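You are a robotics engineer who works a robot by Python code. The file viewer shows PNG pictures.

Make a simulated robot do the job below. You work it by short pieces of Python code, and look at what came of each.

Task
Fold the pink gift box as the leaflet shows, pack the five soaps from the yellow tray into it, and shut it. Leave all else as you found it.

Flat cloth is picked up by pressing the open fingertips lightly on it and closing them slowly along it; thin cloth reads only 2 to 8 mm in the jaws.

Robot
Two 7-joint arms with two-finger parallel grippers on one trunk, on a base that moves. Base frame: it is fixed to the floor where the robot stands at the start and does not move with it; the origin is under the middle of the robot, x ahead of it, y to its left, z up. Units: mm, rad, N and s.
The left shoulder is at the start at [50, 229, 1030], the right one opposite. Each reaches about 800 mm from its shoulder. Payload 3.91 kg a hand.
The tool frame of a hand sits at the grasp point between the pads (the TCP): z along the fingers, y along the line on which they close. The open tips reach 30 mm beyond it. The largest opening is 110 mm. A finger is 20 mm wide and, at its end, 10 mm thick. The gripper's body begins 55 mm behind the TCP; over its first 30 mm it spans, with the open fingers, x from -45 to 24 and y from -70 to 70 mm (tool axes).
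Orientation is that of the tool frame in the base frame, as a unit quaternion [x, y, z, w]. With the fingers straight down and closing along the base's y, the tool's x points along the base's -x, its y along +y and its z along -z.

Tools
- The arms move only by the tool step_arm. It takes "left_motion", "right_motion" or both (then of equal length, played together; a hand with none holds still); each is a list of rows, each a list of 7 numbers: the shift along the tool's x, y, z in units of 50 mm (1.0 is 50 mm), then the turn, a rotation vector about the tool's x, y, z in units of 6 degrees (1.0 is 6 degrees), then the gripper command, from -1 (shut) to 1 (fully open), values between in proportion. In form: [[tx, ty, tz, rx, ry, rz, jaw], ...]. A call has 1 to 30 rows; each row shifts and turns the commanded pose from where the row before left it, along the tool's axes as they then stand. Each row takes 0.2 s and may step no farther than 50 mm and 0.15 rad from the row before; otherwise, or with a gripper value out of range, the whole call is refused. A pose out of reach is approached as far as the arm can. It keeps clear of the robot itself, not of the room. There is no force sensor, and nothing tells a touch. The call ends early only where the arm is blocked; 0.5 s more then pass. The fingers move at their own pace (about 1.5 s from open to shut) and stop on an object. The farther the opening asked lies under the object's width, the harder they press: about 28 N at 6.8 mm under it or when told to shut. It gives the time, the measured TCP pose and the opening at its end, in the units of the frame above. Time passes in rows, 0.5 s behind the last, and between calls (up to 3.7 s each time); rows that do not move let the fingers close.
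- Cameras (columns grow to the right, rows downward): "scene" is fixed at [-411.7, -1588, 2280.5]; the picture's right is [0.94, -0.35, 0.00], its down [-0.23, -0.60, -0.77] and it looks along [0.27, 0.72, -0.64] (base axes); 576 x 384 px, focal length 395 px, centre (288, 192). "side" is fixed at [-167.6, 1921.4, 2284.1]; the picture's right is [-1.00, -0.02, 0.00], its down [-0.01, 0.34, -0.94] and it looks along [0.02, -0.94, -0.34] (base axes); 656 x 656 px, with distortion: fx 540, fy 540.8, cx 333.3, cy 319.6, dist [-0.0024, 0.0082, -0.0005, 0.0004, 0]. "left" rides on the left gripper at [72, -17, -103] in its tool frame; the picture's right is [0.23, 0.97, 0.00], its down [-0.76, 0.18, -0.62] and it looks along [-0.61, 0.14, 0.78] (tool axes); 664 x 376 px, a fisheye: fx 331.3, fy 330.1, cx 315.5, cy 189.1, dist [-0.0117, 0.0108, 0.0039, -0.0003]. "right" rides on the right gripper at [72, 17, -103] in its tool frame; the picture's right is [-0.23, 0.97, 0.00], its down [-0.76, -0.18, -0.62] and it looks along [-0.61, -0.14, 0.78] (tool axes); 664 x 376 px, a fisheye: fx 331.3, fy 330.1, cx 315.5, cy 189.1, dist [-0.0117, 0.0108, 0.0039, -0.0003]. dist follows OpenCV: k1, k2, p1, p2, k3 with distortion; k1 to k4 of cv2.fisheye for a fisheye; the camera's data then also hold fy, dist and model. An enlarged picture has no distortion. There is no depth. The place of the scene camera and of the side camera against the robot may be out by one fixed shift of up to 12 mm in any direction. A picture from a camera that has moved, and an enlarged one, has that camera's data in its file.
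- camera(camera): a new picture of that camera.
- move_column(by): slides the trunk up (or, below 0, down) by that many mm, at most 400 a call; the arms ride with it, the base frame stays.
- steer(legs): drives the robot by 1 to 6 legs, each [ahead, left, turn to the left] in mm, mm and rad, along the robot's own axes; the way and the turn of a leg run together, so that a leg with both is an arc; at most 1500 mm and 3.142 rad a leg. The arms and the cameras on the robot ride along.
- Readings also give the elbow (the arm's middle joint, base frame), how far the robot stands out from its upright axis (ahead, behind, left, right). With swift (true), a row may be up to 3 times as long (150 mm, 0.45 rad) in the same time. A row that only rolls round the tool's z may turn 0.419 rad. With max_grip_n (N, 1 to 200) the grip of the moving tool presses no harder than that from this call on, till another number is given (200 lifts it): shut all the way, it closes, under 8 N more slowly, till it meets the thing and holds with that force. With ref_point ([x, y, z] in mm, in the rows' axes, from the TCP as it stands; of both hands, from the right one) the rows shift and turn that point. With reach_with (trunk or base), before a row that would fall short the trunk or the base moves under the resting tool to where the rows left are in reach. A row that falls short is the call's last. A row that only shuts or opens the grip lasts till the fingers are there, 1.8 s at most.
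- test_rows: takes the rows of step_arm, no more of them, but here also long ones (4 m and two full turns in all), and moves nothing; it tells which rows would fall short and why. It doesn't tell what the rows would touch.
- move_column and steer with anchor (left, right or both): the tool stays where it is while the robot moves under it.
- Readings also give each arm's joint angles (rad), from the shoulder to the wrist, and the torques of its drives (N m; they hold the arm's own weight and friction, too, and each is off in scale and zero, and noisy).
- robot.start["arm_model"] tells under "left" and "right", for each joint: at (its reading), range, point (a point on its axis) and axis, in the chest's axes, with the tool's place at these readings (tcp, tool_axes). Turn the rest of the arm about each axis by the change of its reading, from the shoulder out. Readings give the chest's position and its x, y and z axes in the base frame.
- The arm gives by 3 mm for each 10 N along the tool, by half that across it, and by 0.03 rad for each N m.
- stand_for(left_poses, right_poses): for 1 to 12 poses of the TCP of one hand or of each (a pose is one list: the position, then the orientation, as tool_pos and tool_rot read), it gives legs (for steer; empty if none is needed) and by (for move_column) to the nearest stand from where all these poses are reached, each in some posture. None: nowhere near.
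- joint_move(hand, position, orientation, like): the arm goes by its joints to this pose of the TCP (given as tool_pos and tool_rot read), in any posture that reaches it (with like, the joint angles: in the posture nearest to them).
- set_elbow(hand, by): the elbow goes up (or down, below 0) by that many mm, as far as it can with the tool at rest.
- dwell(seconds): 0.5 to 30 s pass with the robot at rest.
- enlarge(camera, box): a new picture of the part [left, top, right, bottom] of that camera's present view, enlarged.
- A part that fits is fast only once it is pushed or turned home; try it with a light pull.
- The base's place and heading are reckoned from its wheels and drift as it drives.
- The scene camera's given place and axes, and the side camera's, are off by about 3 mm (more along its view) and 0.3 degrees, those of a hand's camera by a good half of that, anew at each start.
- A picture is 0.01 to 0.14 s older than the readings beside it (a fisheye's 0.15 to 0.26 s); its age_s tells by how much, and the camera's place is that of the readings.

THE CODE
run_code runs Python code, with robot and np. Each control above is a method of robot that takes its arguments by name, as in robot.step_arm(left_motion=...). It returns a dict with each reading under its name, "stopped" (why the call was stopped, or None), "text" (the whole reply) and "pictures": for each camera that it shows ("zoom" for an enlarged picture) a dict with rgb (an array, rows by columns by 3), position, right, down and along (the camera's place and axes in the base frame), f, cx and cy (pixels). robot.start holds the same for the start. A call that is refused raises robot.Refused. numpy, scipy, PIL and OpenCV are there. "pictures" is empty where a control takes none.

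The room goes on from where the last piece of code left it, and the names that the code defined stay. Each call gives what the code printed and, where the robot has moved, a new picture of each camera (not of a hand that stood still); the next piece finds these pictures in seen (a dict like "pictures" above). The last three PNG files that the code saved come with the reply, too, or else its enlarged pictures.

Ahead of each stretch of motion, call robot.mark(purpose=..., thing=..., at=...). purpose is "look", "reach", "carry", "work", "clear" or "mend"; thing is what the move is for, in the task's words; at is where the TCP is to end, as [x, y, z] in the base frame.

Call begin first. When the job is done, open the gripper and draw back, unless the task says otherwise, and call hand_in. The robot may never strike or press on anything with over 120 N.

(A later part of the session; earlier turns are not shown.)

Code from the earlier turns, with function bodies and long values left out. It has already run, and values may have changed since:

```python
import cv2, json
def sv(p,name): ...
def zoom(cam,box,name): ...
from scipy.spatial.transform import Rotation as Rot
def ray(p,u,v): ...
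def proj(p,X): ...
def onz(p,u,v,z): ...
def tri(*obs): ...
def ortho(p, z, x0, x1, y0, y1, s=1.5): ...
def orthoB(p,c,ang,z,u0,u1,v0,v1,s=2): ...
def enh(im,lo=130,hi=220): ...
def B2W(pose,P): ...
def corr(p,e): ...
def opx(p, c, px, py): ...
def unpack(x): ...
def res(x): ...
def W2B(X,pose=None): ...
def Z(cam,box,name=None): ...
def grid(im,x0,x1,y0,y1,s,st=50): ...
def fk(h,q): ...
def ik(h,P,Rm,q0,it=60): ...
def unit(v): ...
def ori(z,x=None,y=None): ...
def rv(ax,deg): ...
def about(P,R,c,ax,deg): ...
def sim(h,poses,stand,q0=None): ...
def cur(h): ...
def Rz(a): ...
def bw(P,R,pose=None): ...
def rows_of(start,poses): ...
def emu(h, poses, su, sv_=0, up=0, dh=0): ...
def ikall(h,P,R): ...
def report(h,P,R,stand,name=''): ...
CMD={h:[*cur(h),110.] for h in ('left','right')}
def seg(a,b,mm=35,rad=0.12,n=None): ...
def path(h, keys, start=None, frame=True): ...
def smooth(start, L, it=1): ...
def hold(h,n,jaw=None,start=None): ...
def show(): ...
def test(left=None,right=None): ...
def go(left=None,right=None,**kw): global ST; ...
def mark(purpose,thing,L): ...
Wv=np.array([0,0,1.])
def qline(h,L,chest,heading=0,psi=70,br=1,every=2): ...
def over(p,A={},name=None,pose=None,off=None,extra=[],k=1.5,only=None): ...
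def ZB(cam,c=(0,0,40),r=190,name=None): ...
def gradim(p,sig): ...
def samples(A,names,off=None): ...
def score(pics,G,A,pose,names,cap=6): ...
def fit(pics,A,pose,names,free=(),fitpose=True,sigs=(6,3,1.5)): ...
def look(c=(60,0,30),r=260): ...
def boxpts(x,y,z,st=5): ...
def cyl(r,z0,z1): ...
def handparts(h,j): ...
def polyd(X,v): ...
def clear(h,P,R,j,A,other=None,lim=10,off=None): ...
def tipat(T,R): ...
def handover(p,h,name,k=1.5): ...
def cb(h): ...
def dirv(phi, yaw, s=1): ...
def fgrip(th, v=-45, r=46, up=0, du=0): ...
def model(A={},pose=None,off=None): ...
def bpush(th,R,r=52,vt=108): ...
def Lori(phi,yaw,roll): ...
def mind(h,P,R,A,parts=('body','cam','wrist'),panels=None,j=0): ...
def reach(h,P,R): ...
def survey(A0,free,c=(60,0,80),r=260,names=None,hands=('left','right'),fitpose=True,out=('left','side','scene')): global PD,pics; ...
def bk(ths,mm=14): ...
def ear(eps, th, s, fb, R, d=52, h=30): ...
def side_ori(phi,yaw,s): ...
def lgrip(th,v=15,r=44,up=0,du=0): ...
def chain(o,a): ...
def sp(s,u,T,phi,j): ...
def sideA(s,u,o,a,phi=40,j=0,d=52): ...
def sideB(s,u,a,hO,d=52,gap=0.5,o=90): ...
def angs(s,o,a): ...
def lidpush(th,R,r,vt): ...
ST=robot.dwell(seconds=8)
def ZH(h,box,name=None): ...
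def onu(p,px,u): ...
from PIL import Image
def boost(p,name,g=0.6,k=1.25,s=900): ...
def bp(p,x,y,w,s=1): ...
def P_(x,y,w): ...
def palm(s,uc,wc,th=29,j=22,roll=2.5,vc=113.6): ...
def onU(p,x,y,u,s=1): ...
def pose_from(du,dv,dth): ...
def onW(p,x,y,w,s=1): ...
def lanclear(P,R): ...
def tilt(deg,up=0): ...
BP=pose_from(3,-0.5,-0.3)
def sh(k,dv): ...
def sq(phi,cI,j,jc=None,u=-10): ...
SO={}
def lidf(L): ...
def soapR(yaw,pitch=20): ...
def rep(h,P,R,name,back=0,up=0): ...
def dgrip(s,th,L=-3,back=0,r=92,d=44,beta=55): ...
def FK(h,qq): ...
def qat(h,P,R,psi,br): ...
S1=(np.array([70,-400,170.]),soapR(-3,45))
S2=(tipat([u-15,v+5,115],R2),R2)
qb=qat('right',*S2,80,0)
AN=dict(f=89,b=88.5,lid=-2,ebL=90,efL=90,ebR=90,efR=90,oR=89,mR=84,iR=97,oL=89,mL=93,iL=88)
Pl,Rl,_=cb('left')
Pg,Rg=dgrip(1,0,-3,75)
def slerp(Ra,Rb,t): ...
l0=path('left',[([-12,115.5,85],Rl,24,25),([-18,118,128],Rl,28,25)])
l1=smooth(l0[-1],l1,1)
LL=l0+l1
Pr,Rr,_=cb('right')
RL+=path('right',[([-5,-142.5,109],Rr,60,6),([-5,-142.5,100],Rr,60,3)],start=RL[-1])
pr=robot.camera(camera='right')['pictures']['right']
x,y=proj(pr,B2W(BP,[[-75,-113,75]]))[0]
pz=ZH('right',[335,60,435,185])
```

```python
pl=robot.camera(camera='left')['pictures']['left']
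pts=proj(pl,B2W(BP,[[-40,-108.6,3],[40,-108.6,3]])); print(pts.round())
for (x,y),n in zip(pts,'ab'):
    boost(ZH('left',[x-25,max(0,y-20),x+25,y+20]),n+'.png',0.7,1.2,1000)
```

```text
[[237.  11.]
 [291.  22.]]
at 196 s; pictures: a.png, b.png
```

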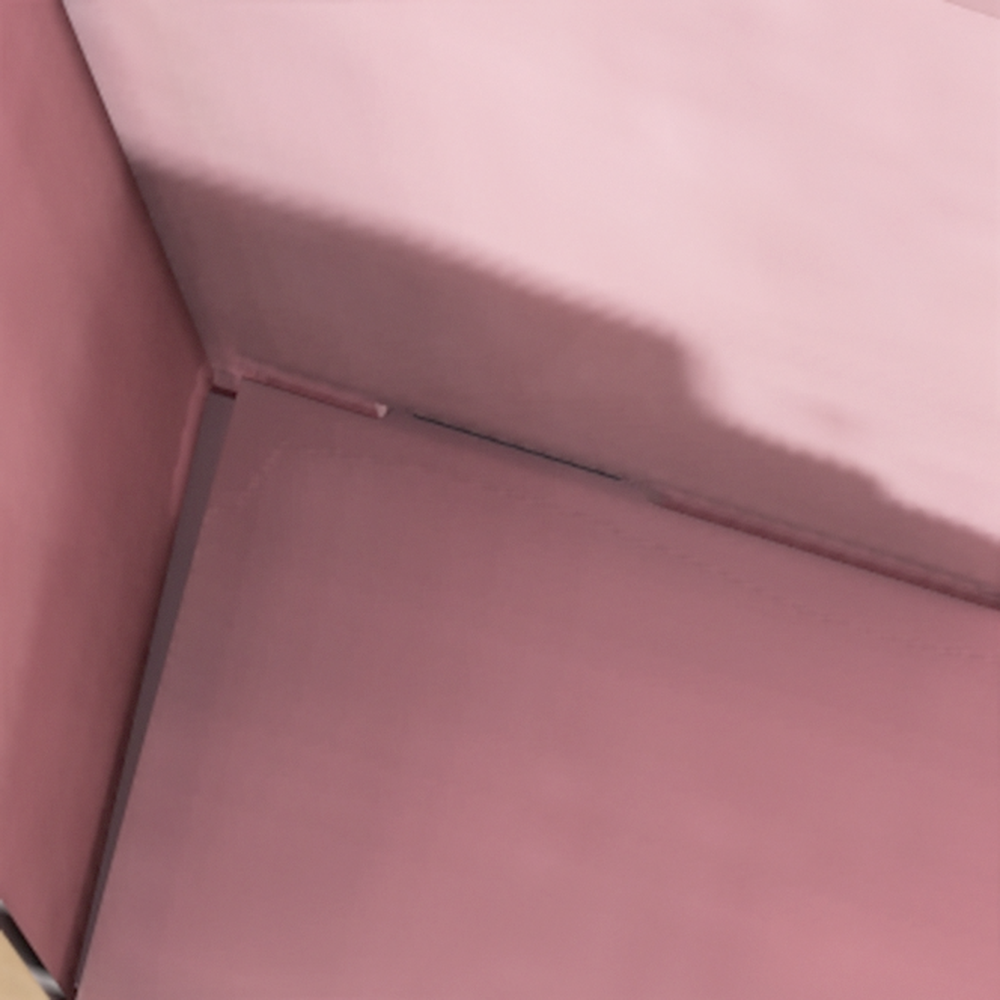

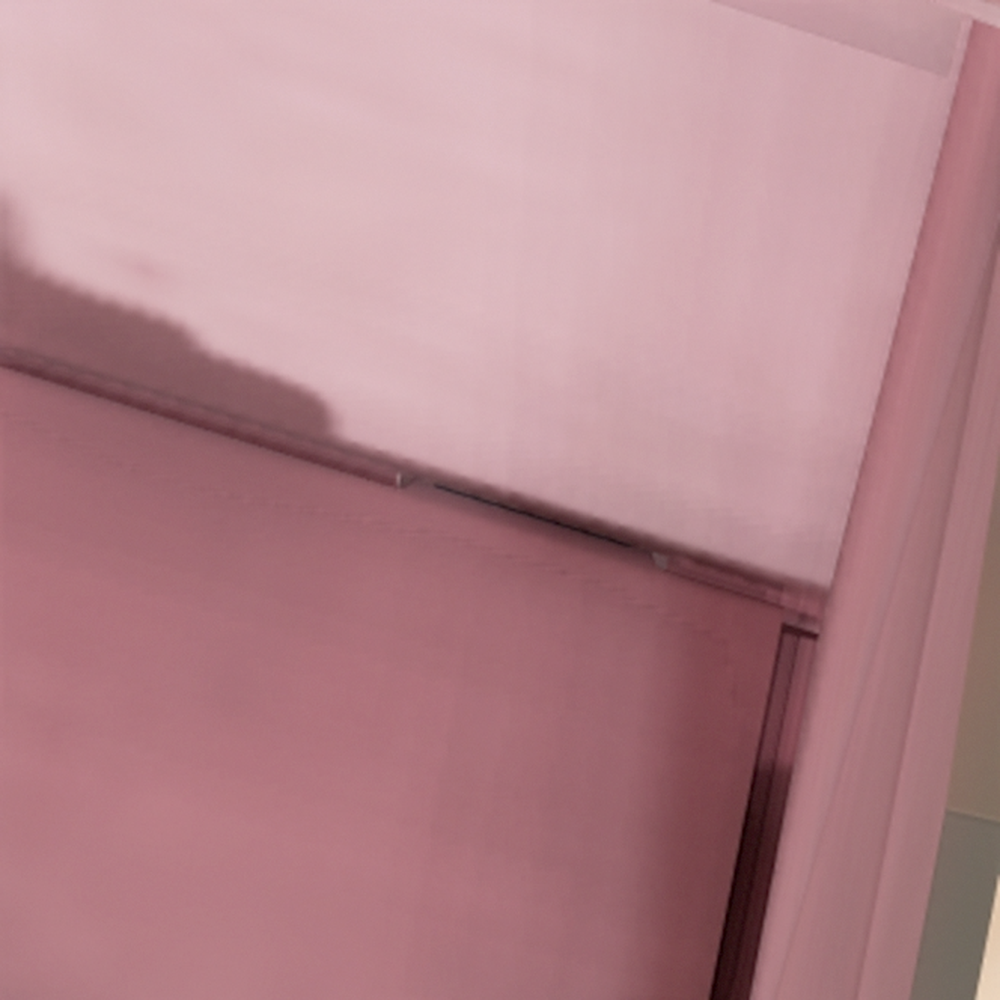

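```python
RL=path('right',[([-5,-143.5,93.5],Rr,60,3.3)]); RL+=hold('right',1,start=RL[-1])
go(right=RL)
print(ST['text'][:80])
boost(ZH('left',[212,0,262,31]),'a.png',0.7,1.2,1000)
boost(ZH('right',[355,145,405,190]),'b.png',0.75,1.1,800)
```

```text
left B [ 85.5 213.3 207.1] err [-0.   1.4 -2.1] [-0.1  0.  -0.4] jaw 44.3 q [ 1.65  1.1  -1.78  1.53  2.57 -1.11 -1.35] elb [-179.  495.  358.]
right B [  -4.6 -141.3  105.1] err [ 0.4  2.2 11.6] [ 1.3 -1.3  0.5] jaw 60.2 q [ 0.97  0.72 -1.22  2.2  -2.47  1.58 -1.92] elb [-199. -428.  218.]
t 196.6 base [294.1, 7.5, -0.138] chest [292.9, 8.3, 1151.4]
clock: 196.6
left_tool_pos: [813.8, 179.5, 1008.1]
left_tool_rot: [0.638, 0.615,
at 197 s; pictures: scene, side, a.png, b.png
```

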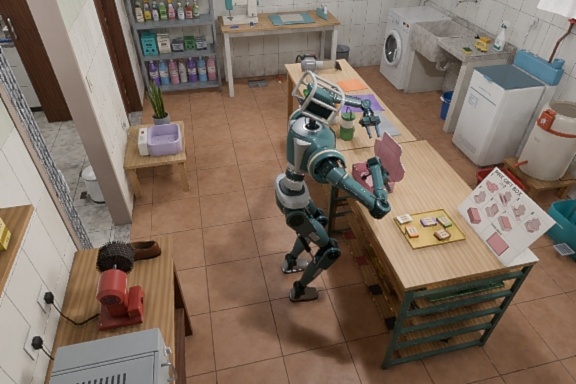

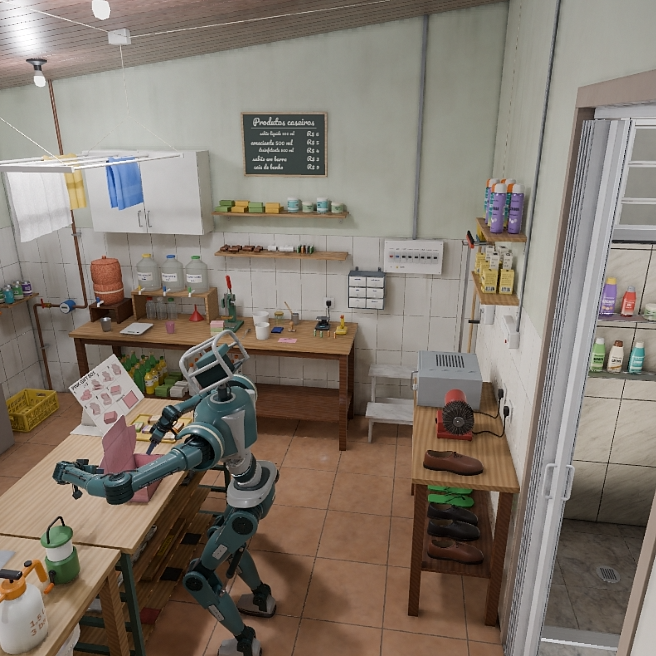

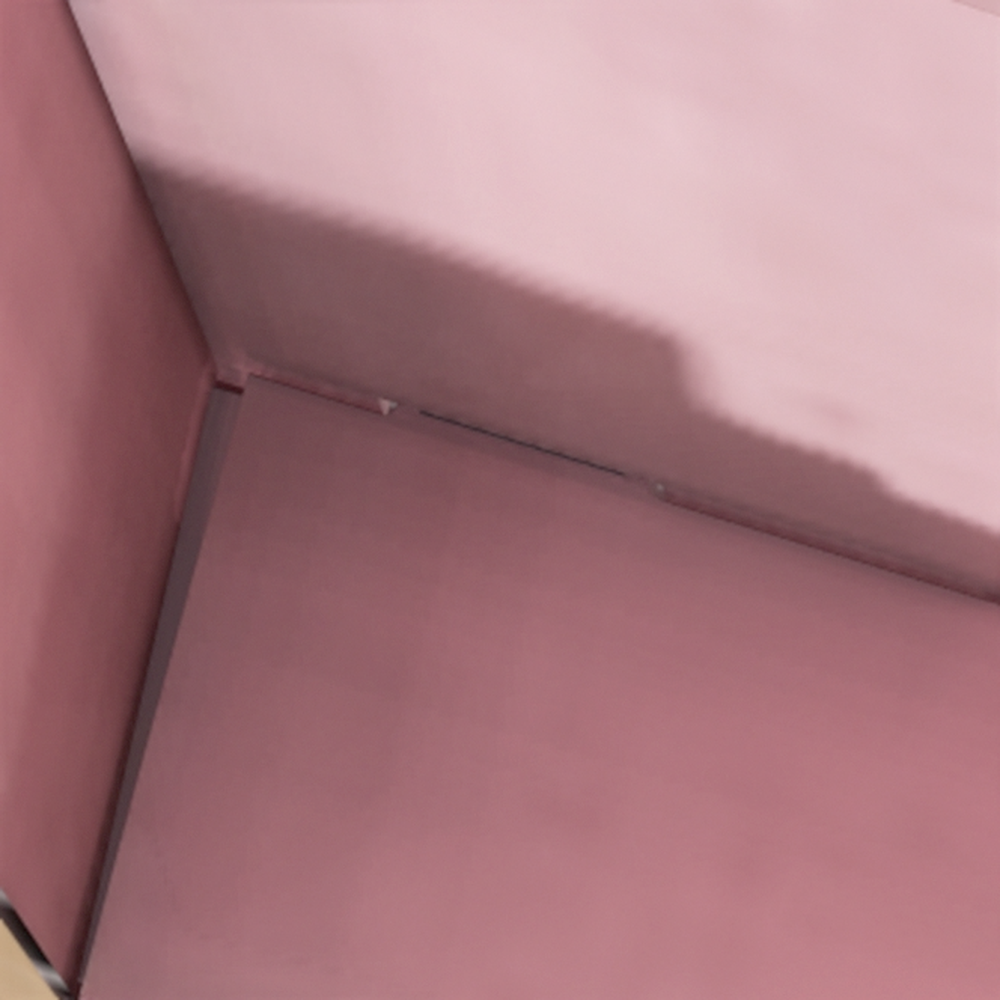

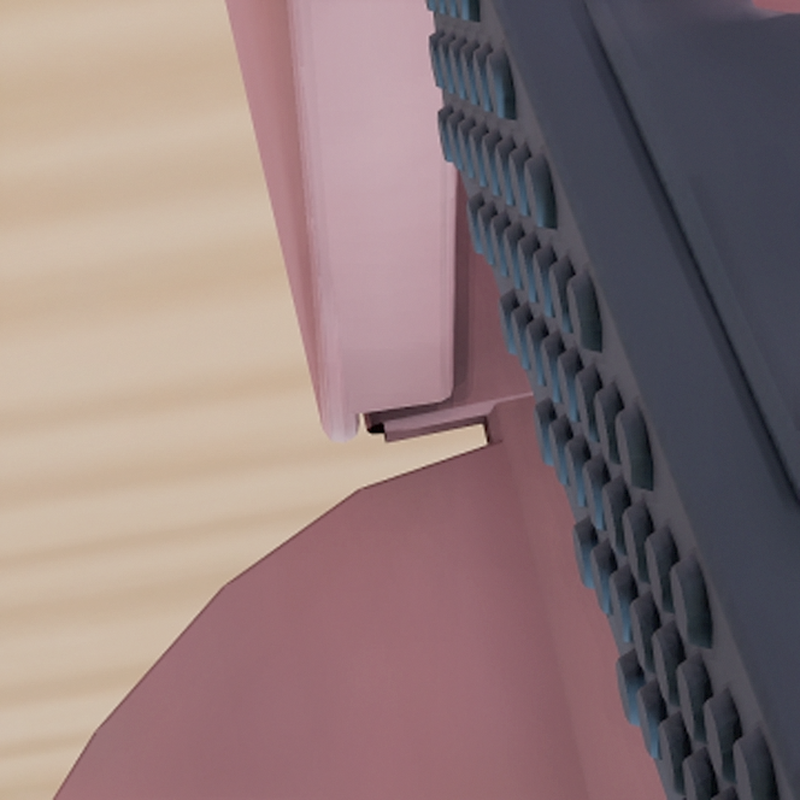

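```python
RL=path('right',[([-5,-143,125],Rr,62,16)])
r1=path('right',[([5,-230,150],slerp(Rr,S1[1],0.3),68,40),([40,-330,170],slerp(Rr,S1[1],0.7),72,42),(*S1,74,35)],start=RL[-1]); RL+=smooth(RL[-1],r1,1)
for P,R,j in RL: print(W2B(P)[0].round(),clear('right',W2B(P)[0],Rz(-BP[2])@R,j,AN,lim=20))
if test(right=RL):
    mark('reach','soap (Castanha) in the yellow tray',RL); go(right=RL)
boost(ZH('left',[212,0,262,31]),'a.png',0.7,1.2,1000)
ZB('side',(100,-420,30),200,'b.png')
```

```text
[  -5. -143.  109.] f+/efR 20, f+/ebR 19, f+/oR 5, f+/iR 1
[  -5. -143.  125.] f+/oR 18, f+/iR 16
[  -2. -172.  133.] 
[   2. -201.  142.] 
[   7. -231.  150.] 
[  17. -263.  157.] 
[  28. -297.  163.] 
[  40. -327.  168.] 
[  50. -353.  170.] 
[  60. -377.  170.] 
[  70. -400.  170.] 
test right 11 / 1 every row is in reach
left B [ 85.7 212.1 207.9] err [ 0.2  0.1 -1.3] [ 0.   0.1 -0.1] jaw 44.3 q [ 1.65  1.1  -1.78  1.53  2.57 -1.11 -1.35] elb [-179.  495.  358.]
right B [  68.9 -397.5  169.6] err [-1.1  2.5 -0.4] [-0.  -0.2  0.1] jaw 74.0 q [ 0.92  1.33 -0.98  1.97 -2.22  0.93 -2.42] elb [-338. -518.  305.]
t 199.5 base [294.1, 7.5, -0.138] chest [295.0, 10.1, 1151.0]
at 200 s; pictures: scene, right, side, a.png, b.png
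```

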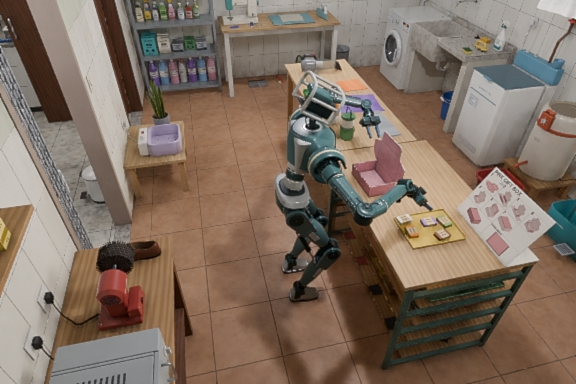

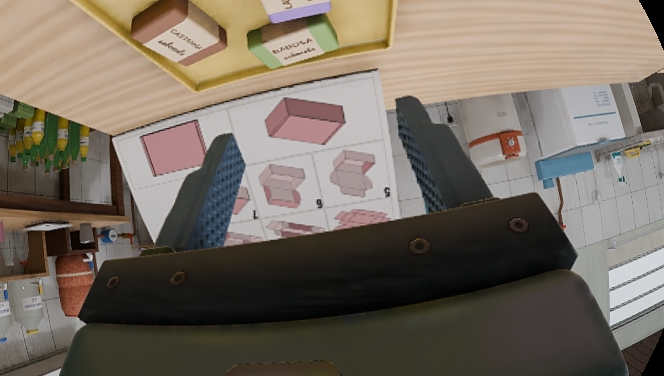

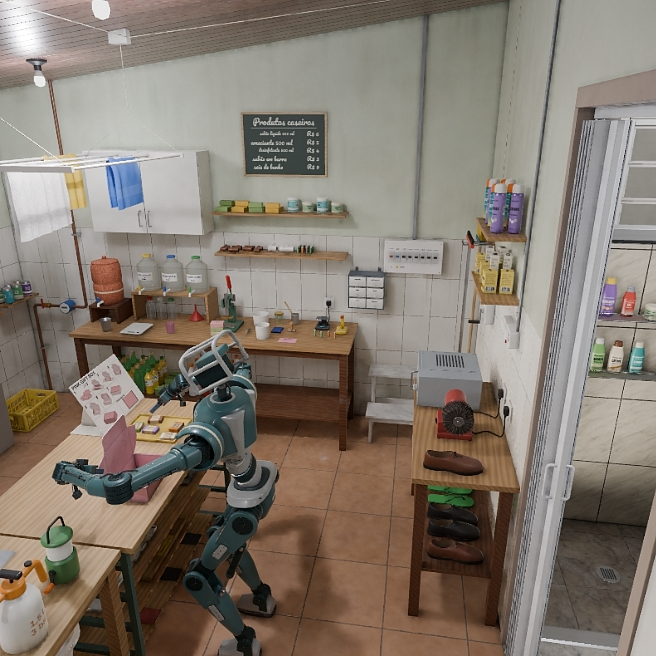

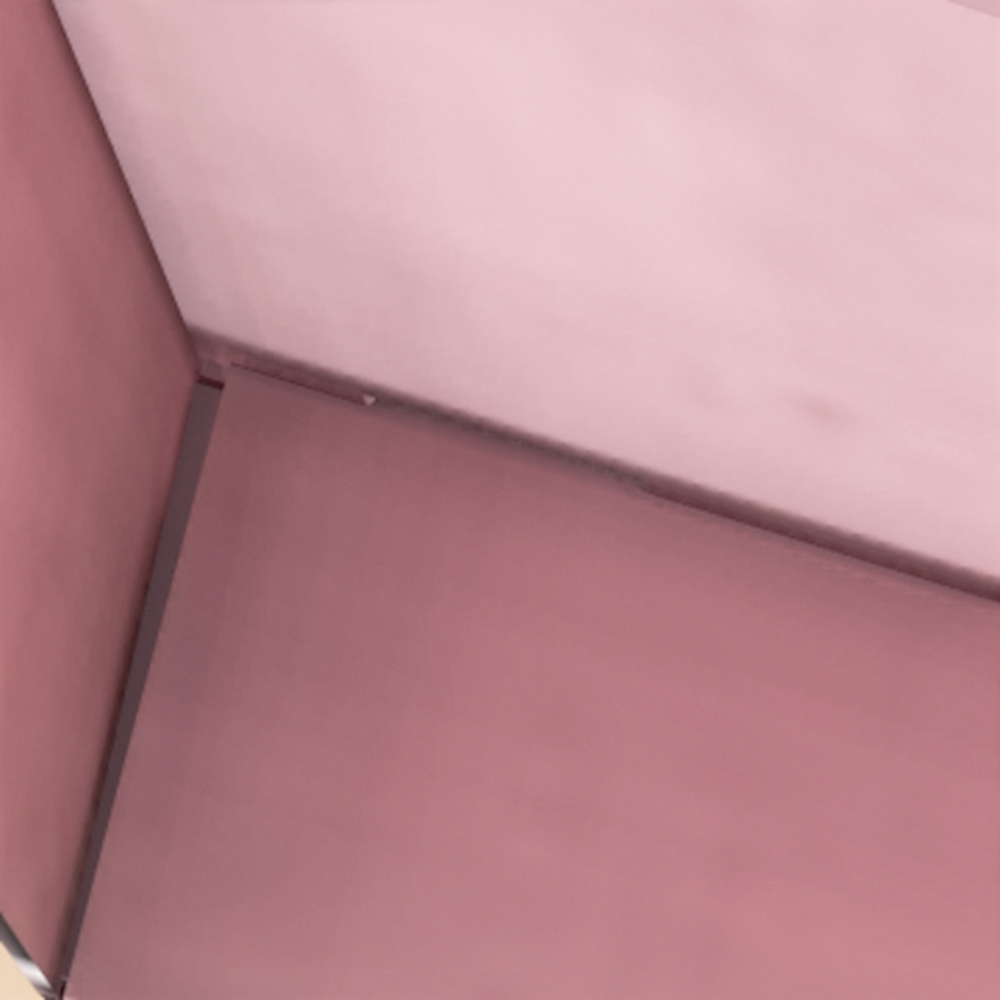

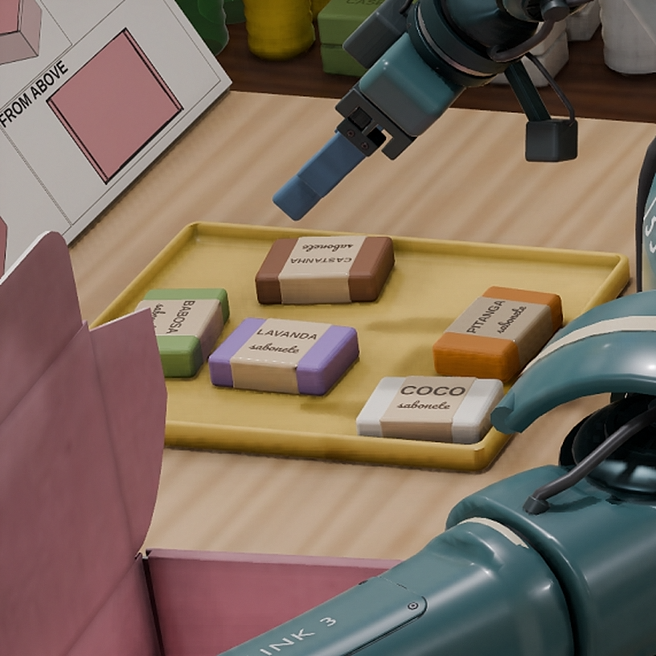

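```python
prS1=robot.camera(camera='right')['pictures']['right']
Pw,Rw=bw(*S2); robot.mark(purpose='reach',thing='soap (Castanha) in the yellow tray',at=[round(float(x),1) for x in Pw])
try:
    ST=robot.joint_move(hand='right',position=[float(x) for x in Pw],orientation=[float(x) for x in Rot.from_matrix(Rw).as_quat()],like=[float(x) for x in qb])
    print(ST['stopped']); CMD['right']=[Pw,Rw,74]; show()
except robot.Refused as e: print('refused',e)
def soappoly(u,v,a,w=25,l=72,b=48):
    M=rv(Wv,a); return [np.array([u,v,w])+M@[x,y,0] for x,y in ((-l/2,-b/2),(l/2,-b/2),(l/2,b/2),(-l/2,b/2))]
ex=[soappoly(*s) for s in SO.values()]
over(prS1,AN,'a.png',extra=ex,only=[],k=1.7)
pr=robot.camera(camera='right')['pictures']['right']; over(pr,AN,'b.png',extra=ex,only=[],k=1.7)
over(ZB('scene',(100,-430,20),130),AN,'c.png',extra=ex,only=[],k=1.7)
```

```text
None
left B [ 85.8 212.  207.7] err [ 0.3  0.  -1.5] [-0.1  0.1 -0.2] jaw 44.3 q [ 1.66  1.1  -1.79  1.53  2.57 -1.11 -1.35] elb [-178.  496.  360.]
right B [ 110.2 -508.   141.4] err [-0.1 -1.3  0.4] [ 0.1  0.1 -0.1] jaw 74.0 q [ 1.1   1.16 -1.04  1.3   1.44 -1.1  -0.14] elb [-284. -503.  294.]
t 204.7 base [294.1, 7.5, -0.138] chest [295.7, 9.1, 1150.9]
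at 205 s; pictures: scene, right, side, a.png, b.png, c.png
```

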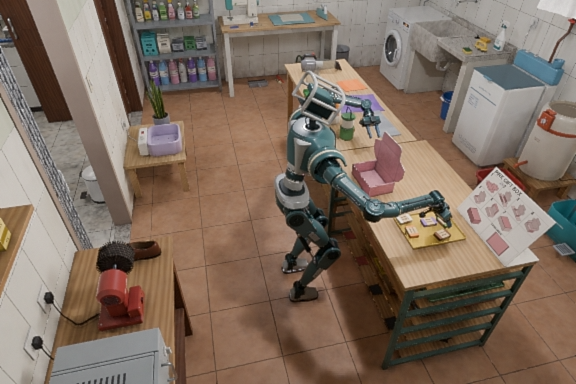

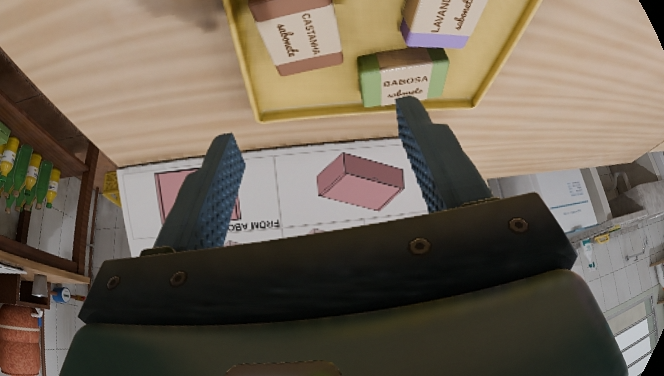

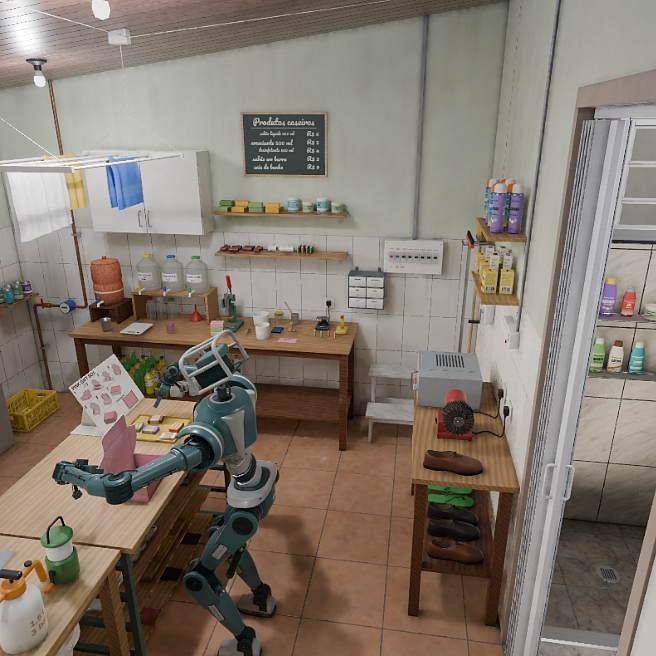

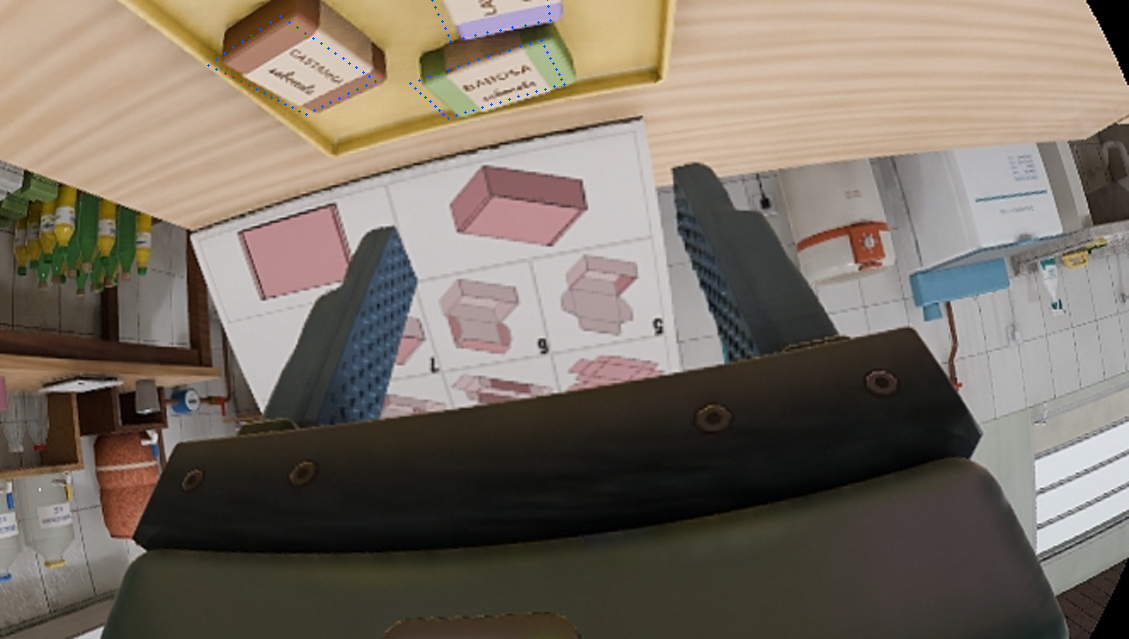

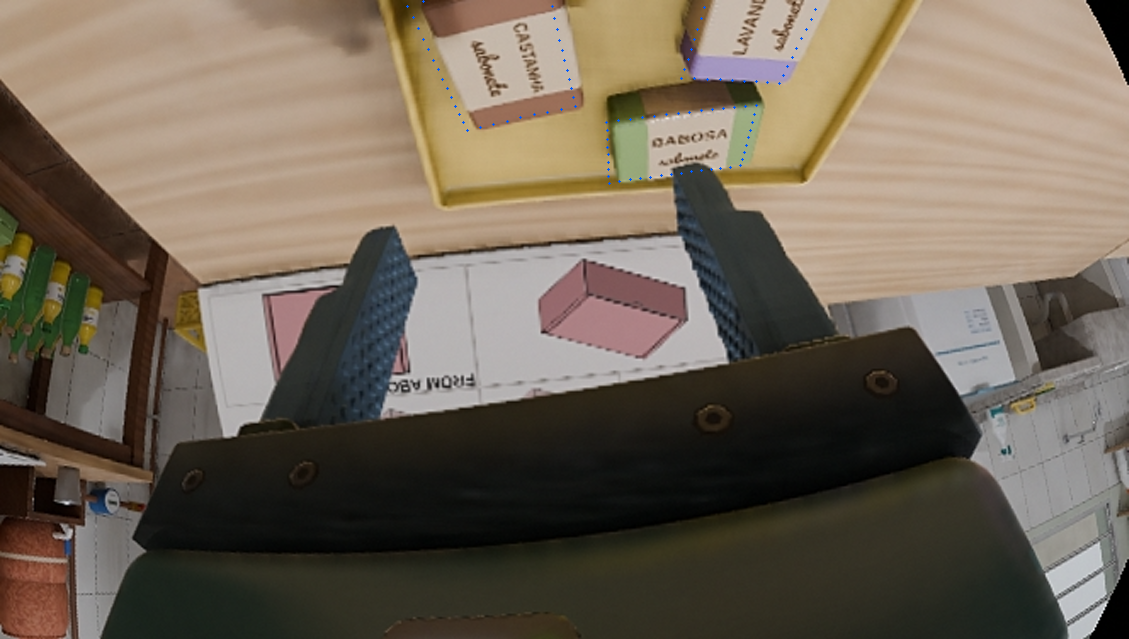

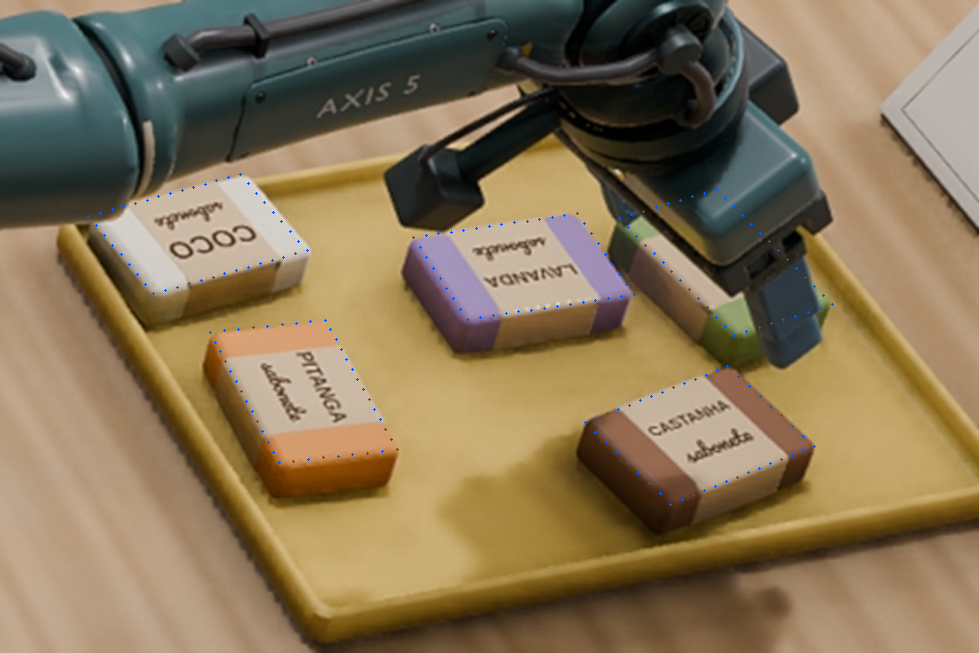

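```python
def orth(p,c,r,w,k=4):
    us=np.arange(c[0]+r,c[0]-r,-1/k); vs=np.arange(c[1]+r,c[1]-r,-1/k); UU,VV=np.meshgrid(us,vs,indexing='ij')
    X=B2W(BP,np.c_[UU.ravel(),VV.ravel(),np.full(UU.size,w)]); px=proj(p,X).reshape(*UU.shape,2).astype(np.float32)
    im=cv2.remap(p['rgb'],px[...,0],px[...,1],cv2.INTER_CUBIC)
    for g in range(int(np.ceil((c[0]-r)/20))*20,int(c[0]+r),20):
        y=int((c[0]+r-g)*k); im[y,::4]=(0,0,255); cv2.putText(im,str(g),(2,y-2),0,0.4,(0,0,255),1)
    for g in range(int(np.ceil((c[1]-r)/20))*20,int(c[1]+r),20):
        x=int((c[1]+r-g)*k); im[::4,x]=(0,0,255); cv2.putText(im,str(g),(x+2,12),0,0.4,(0,0,255),1)
    return im
ims=[orth(p,(165,-460),100,24,4.5) for p in (prS1,pr)]
Image.fromarray(np.hstack(ims)).save('a.png')
Image.fromarray(np.hstack([orth(ZB(c,(100,-430,20),150),(100,-430),150,24.5,3) for c in ('scene','side')])).save('b.png')
```

```text
Traceback (most recent call last):
  File "code116", line 10, in <module>
    ims=[orth(p,(165,-460),100,24,4.5) for p in (prS1,pr)]
         ~~~~^^^^^^^^^^^^^^^^^^^^^^^^^
  File "code116", line 8, in orth
    x=int((c[1]+r-g)*k); im[::4,x]=(0,0,255); cv2.putText(im,str(g),(x+2,12),0,0.4,(0,0,255),1)
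                         ~~^^^^^^^
IndexError: index 900 is out of bounds for axis 1 with size 900
at 205 s; pictures: none, as the robot has not moved
```

```python
ims=[orth(p,(165.01,-459.99),100,24,4.5) for p in (prS1,pr)]
Image.fromarray(np.hstack(ims)).save('a.png')
Image.fromarray(np.hstack([orth(ZB(c,(100,-430,20),150),(100.01,-429.99),150,24.5,3) for c in ('scene','side')])).save('b.png')
```

```text
at 205 s; pictures: a.png, b.png
```

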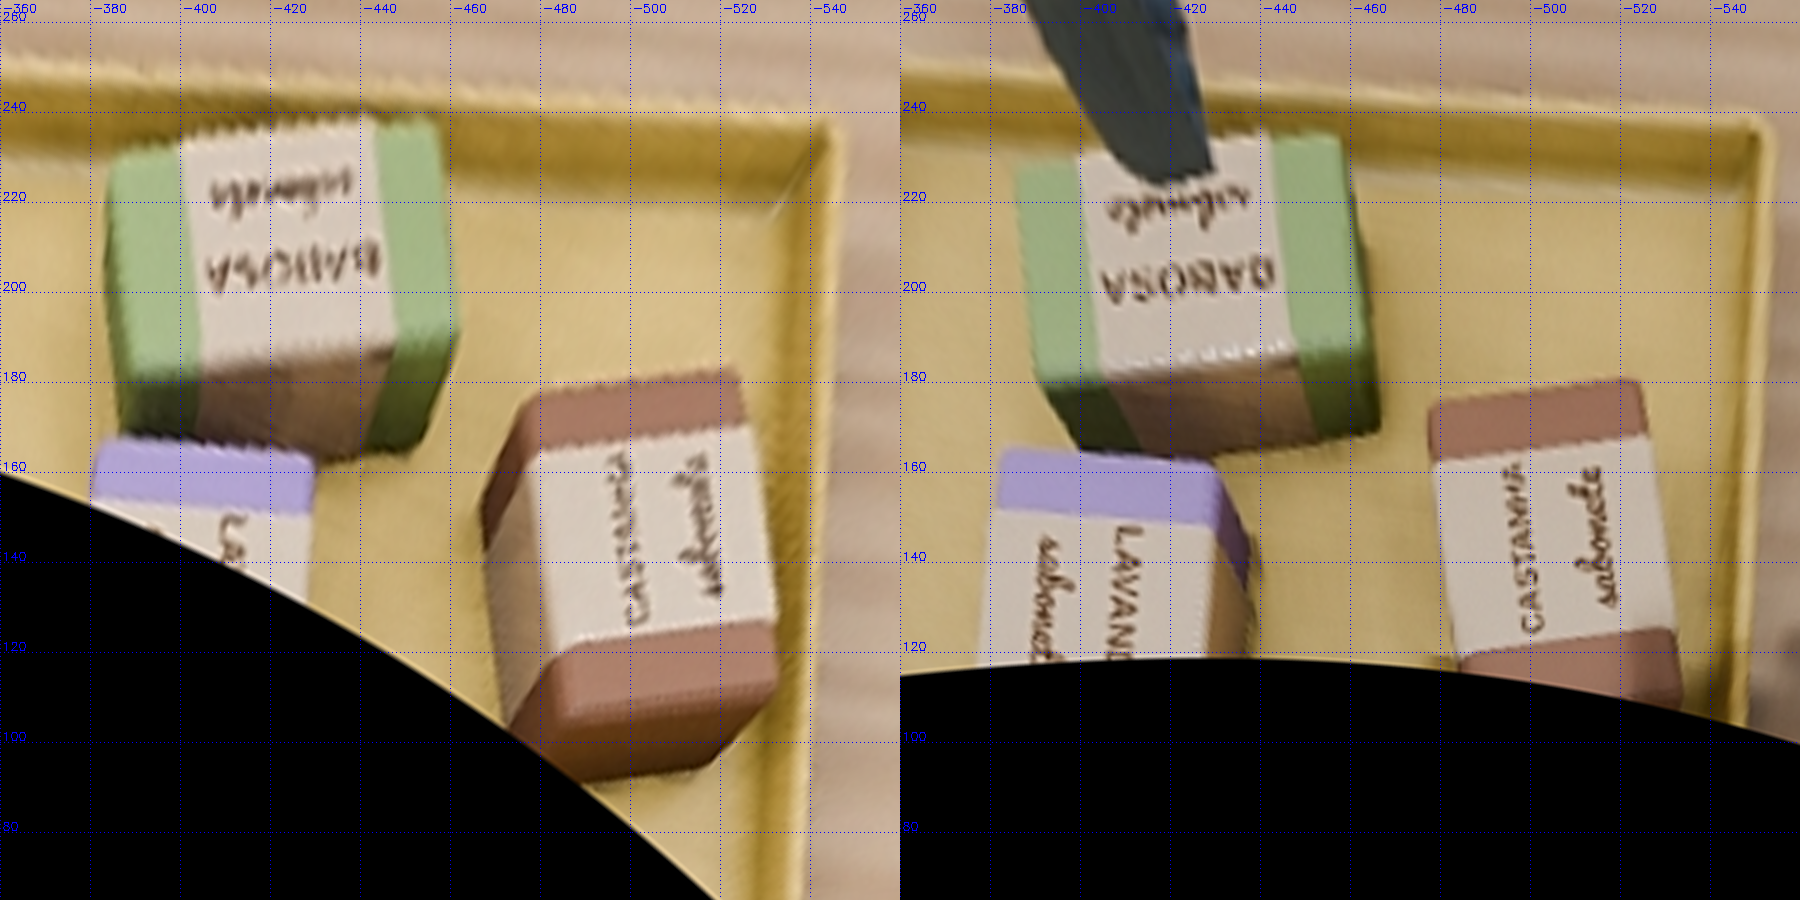

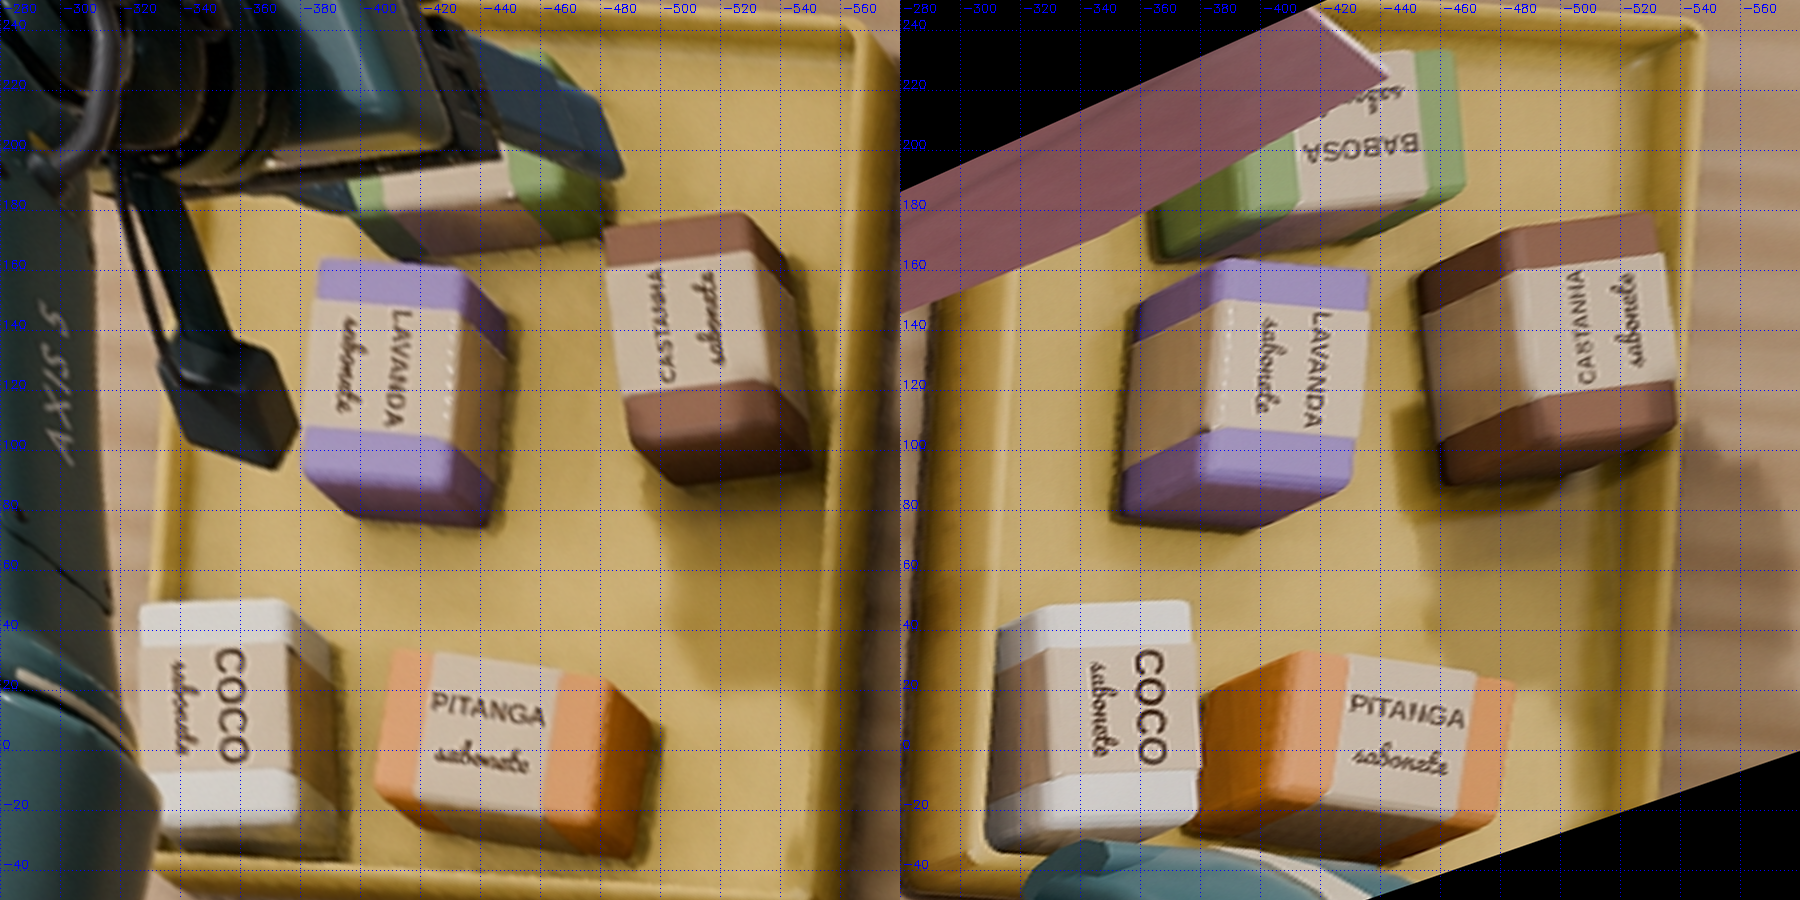

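```python
SO=dict(CASTANHA=(140.5,-504,8),LAVANDA=(125,-403.5,-5),COCO=(12,-350,3),BABOSA=(205,-425.5,94.5),PITANGA=(4,-441.5,80))
def pickpath(n,jaw,w=13.4,pitch=20,dv=0,start=None,via=[]):
    u,v,a=SO[n]; R=soapR(a if abs(a)<45 else a-90,pitch); T=np.array([u+2,v+dv,w])
    L=path('right',via+[(tipat(T+[-4,0,42],R),R,jaw,38,0.14)],start=start)
    L=smooth(CMD['right'] if start is None else start,L,1)
    L+=path('right',[(tipat(T+[0,0,18],R),R,jaw,25),(tipat(T,R),R,jaw,10)],start=L[-1])
    return L,T,R
def carrypath(T,R,tu,tv,pitch=20,start=None):
    R0=soapR(0,pitch); w=T[2]; Tt=np.array([tu+2,tv,w+0.4]); H=w+92
    L=path('right',[(tipat(T+[0,0,14],R),R,0,14)],start=start)
    ks=[(tipat(T+[-4,3,48],R),R,0,35)]
    if T[0]>60: ks+=[(tipat([min(T[0]*0.45,60),max(T[1]*0.66,-310),H-12],slerp(R,R0,.6)),slerp(R,R0,.6),0,46)]
    ks+=[(tipat([min(tu,12),-185,H],R0),R0,0,46),(tipat([tu,min(tv-25,-70),H],R0),R0,0,46),(tipat([Tt[0],tv,H-6],R0),R0,0,40),(tipat(Tt+[0,0,48],R0),R0,0,25)]
    M=path('right',ks,start=L[-1]); L+=smooth(L[-1],M,1)
    L+=path('right',[(tipat(Tt+[0,0,8],R0),R0,0,20),(tipat(Tt,R0),R0,0,8)],start=L[-1])
    return L,Tt,R0
def soapclear(L,T,R,n):
    u,v,a=SO[n]; X=np.vstack([boxpts((-36.5,36.5),(-24.5,24.5),(2,27),6)])@rv(Wv,a).T+[u,v,0]; Xt=(X-tipat(T,R))@R; m=model(AN); out=[]
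    for P,Rw,j in L:
        Pb,Rb=W2B(P)[0],Rz(-BP[2])@Rw; Y=Xt@Rb.T+Pb
        d={k:polyd(Y,p).min() for k,p in m.items() if k[0]!='s' and k!='base'}; k=min(d,key=d.get)
        out.append('%s %s%.0f %s'%(Pb.round(),k,d[k],clear('right',Pb,Rb,50 if abs(a)<45 else 74,AN,other=cb('left'),lim=5)))
    return out
LP,T,R=pickpath('CASTANHA',59,dv=1)
LC,Tt,R0=carrypath(T,R,33,64.5,start=LP[-1])
print('\n'.join(soapclear(LC,T,R,'CASTANHA')))
test(right=LP+LC)
```

```text
[ 132. -504.   56.] dR327 
[ 125. -493.   83.] dR308 
[ 113. -463.   96.] dR275 
[  97. -425.  102.] dR235 
[  81. -387.  109.] dR195 
[  65. -349.  115.] dR156 
[  50. -310.  121.] dR116 
[  34. -269.  126.] dR76 
[  18. -227.  130.] dR42 
[   7. -186.  133.] dR28 
[   9. -147.  134.] oR18 
[  16. -108.  134.] iR17 
[ 21. -71. 133.] lid12 
[ 23. -36. 132.] lid10 
[ 24.  -3. 131.] lid10 
[ 24.  31. 129.] lid9 
[ 25.  56. 123.] lid8 
[ 25.  64. 109.] b8 
[25. 64. 90.] b7 
[25. 64. 70.] b7 
[25. 64. 50.] b6 
[25. 64. 42.] b6 
test right 27 / 1 every row is in reach
at 205 s; pictures: scene, side
```

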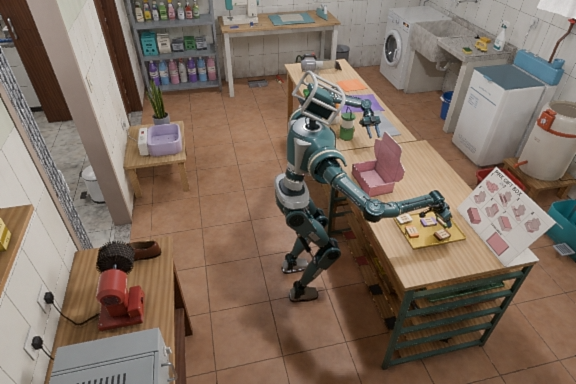

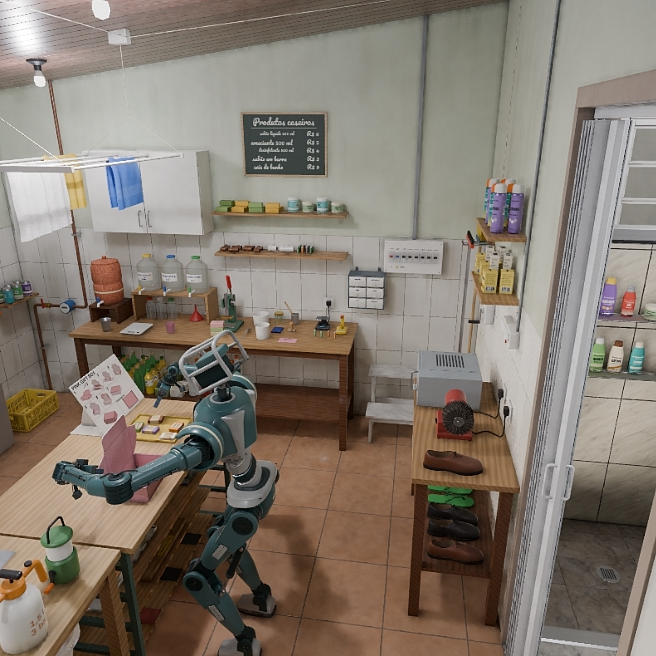

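```python
def carrypath(T,R,tu,tv,pitch=20,start=None):
    R0=soapR(0,pitch); w=T[2]; Tt=np.array([tu+2,tv,w+0.4]); H=w+92; ut=min(tu,22)
    L=path('right',[(tipat(T+[0,0,14],R),R,0,14)],start=start)
    ks=[(tipat(T+[-4,3,48],R),R,0,35)]
    if T[0]>60: ks+=[(tipat([min(T[0]*0.45,60),max(T[1]*0.66,-310),H-12],slerp(R,R0,.6)),slerp(R,R0,.6),0,46)]
    ks+=[(tipat([min(tu,12),-185,H],R0),R0,0,46),(tipat([ut,min(tv-12,-75),H],R0),R0,0,46),(tipat([(ut+Tt[0])/2,tv,H-6],R0),R0,0,40),(tipat(Tt+[-1,0,48],R0),R0,0,25)]
    M=path('right',ks,start=L[-1]); L+=smooth(L[-1],M,1)
    L+=path('right',[(tipat(Tt+[0,0,8],R0),R0,0,20),(tipat(Tt,R0),R0,0,8)],start=L[-1])
    return L,Tt,R0
LP+=hold('right',1,0,start=LP[-1])
mark('reach','soap (Castanha) in the yellow tray',LP); go(right=LP,max_grip_n=20)
ZB('scene',(140,-500,20),70,'a.png')
```

```text
left B [ 85.8 212.  207.7] err [ 0.3  0.  -1.5] [ 0.   0.1 -0.1] jaw 44.3 q [ 1.66  1.1  -1.79  1.53  2.57 -1.11 -1.35] elb [-178.  496.  360.]
right B [ 132.  -505.3   40.8] err [-0.4 -0.8 -0.8] [-0.   0.1  0.1] jaw 49.4 q [ 1.07  0.91 -1.09  0.95  1.37 -1.12 -0.26] elb [-227. -465.  260.]
t 207.3 base [294.1, 7.5, -0.138] chest [295.7, 9.1, 1150.9]
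at 207 s; pictures: scene, right, side, a.png
```

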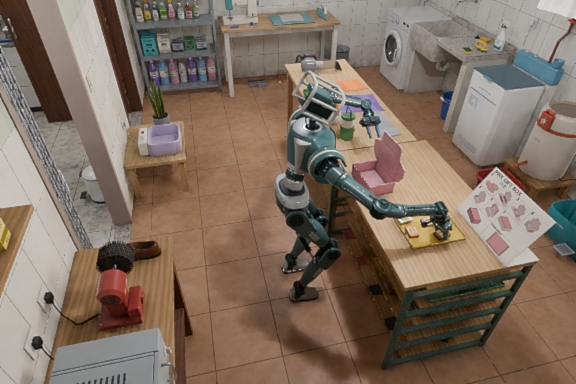

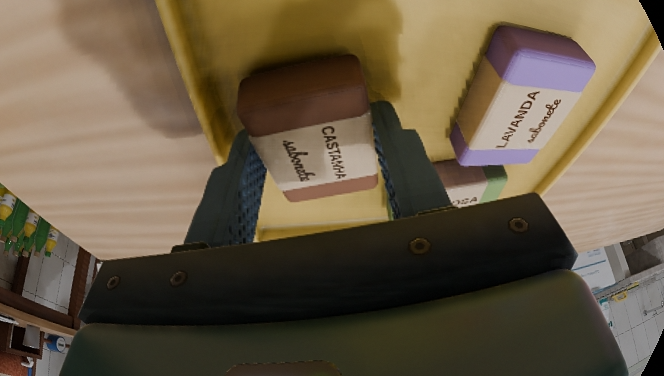

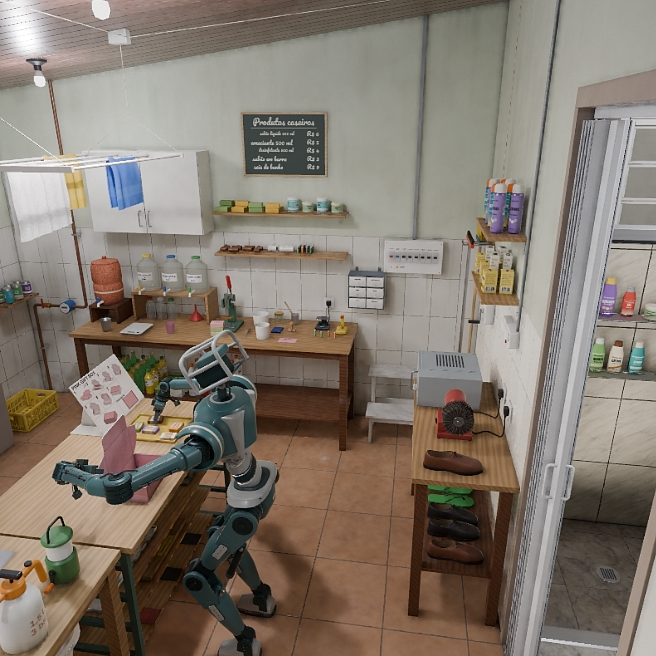

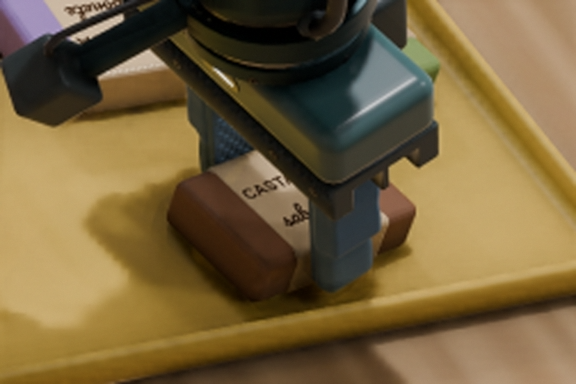

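```python
LC,Tt,R0=carrypath(T,R,33,64.5)
if test(right=LC):
    mark('carry','soap (Castanha) into the pink gift box',LC); go(right=LC)
ZB('scene',(0,0,50),130,'a.png'); boost(ZH('left',[150,0,340,90]),'b.png',0.8,1.05)
```

```text
test right 23 / 1 every row is in reach
left B [ 85.9 212.  207.8] err [ 0.4  0.  -1.4] [ 0.   0.1 -0.1] jaw 44.3 q [ 1.66  1.1  -1.79  1.53  2.57 -1.11 -1.35] elb [-178.  496.  360.]
right B [26.3 64.4 42.2] err [ 1.5 -0.1  0.2] [ 0.2 -0.3 -0. ] jaw 49.4 q [ 1.1   0.02 -1.47  1.53  0.75 -1.56  1.38] elb [-113. -227.  210.]
t 212.3 base [294.1, 7.5, -0.138] chest [295.8, 9.1, 1150.8]
at 212 s; pictures: scene, right, side, a.png, b.png
```

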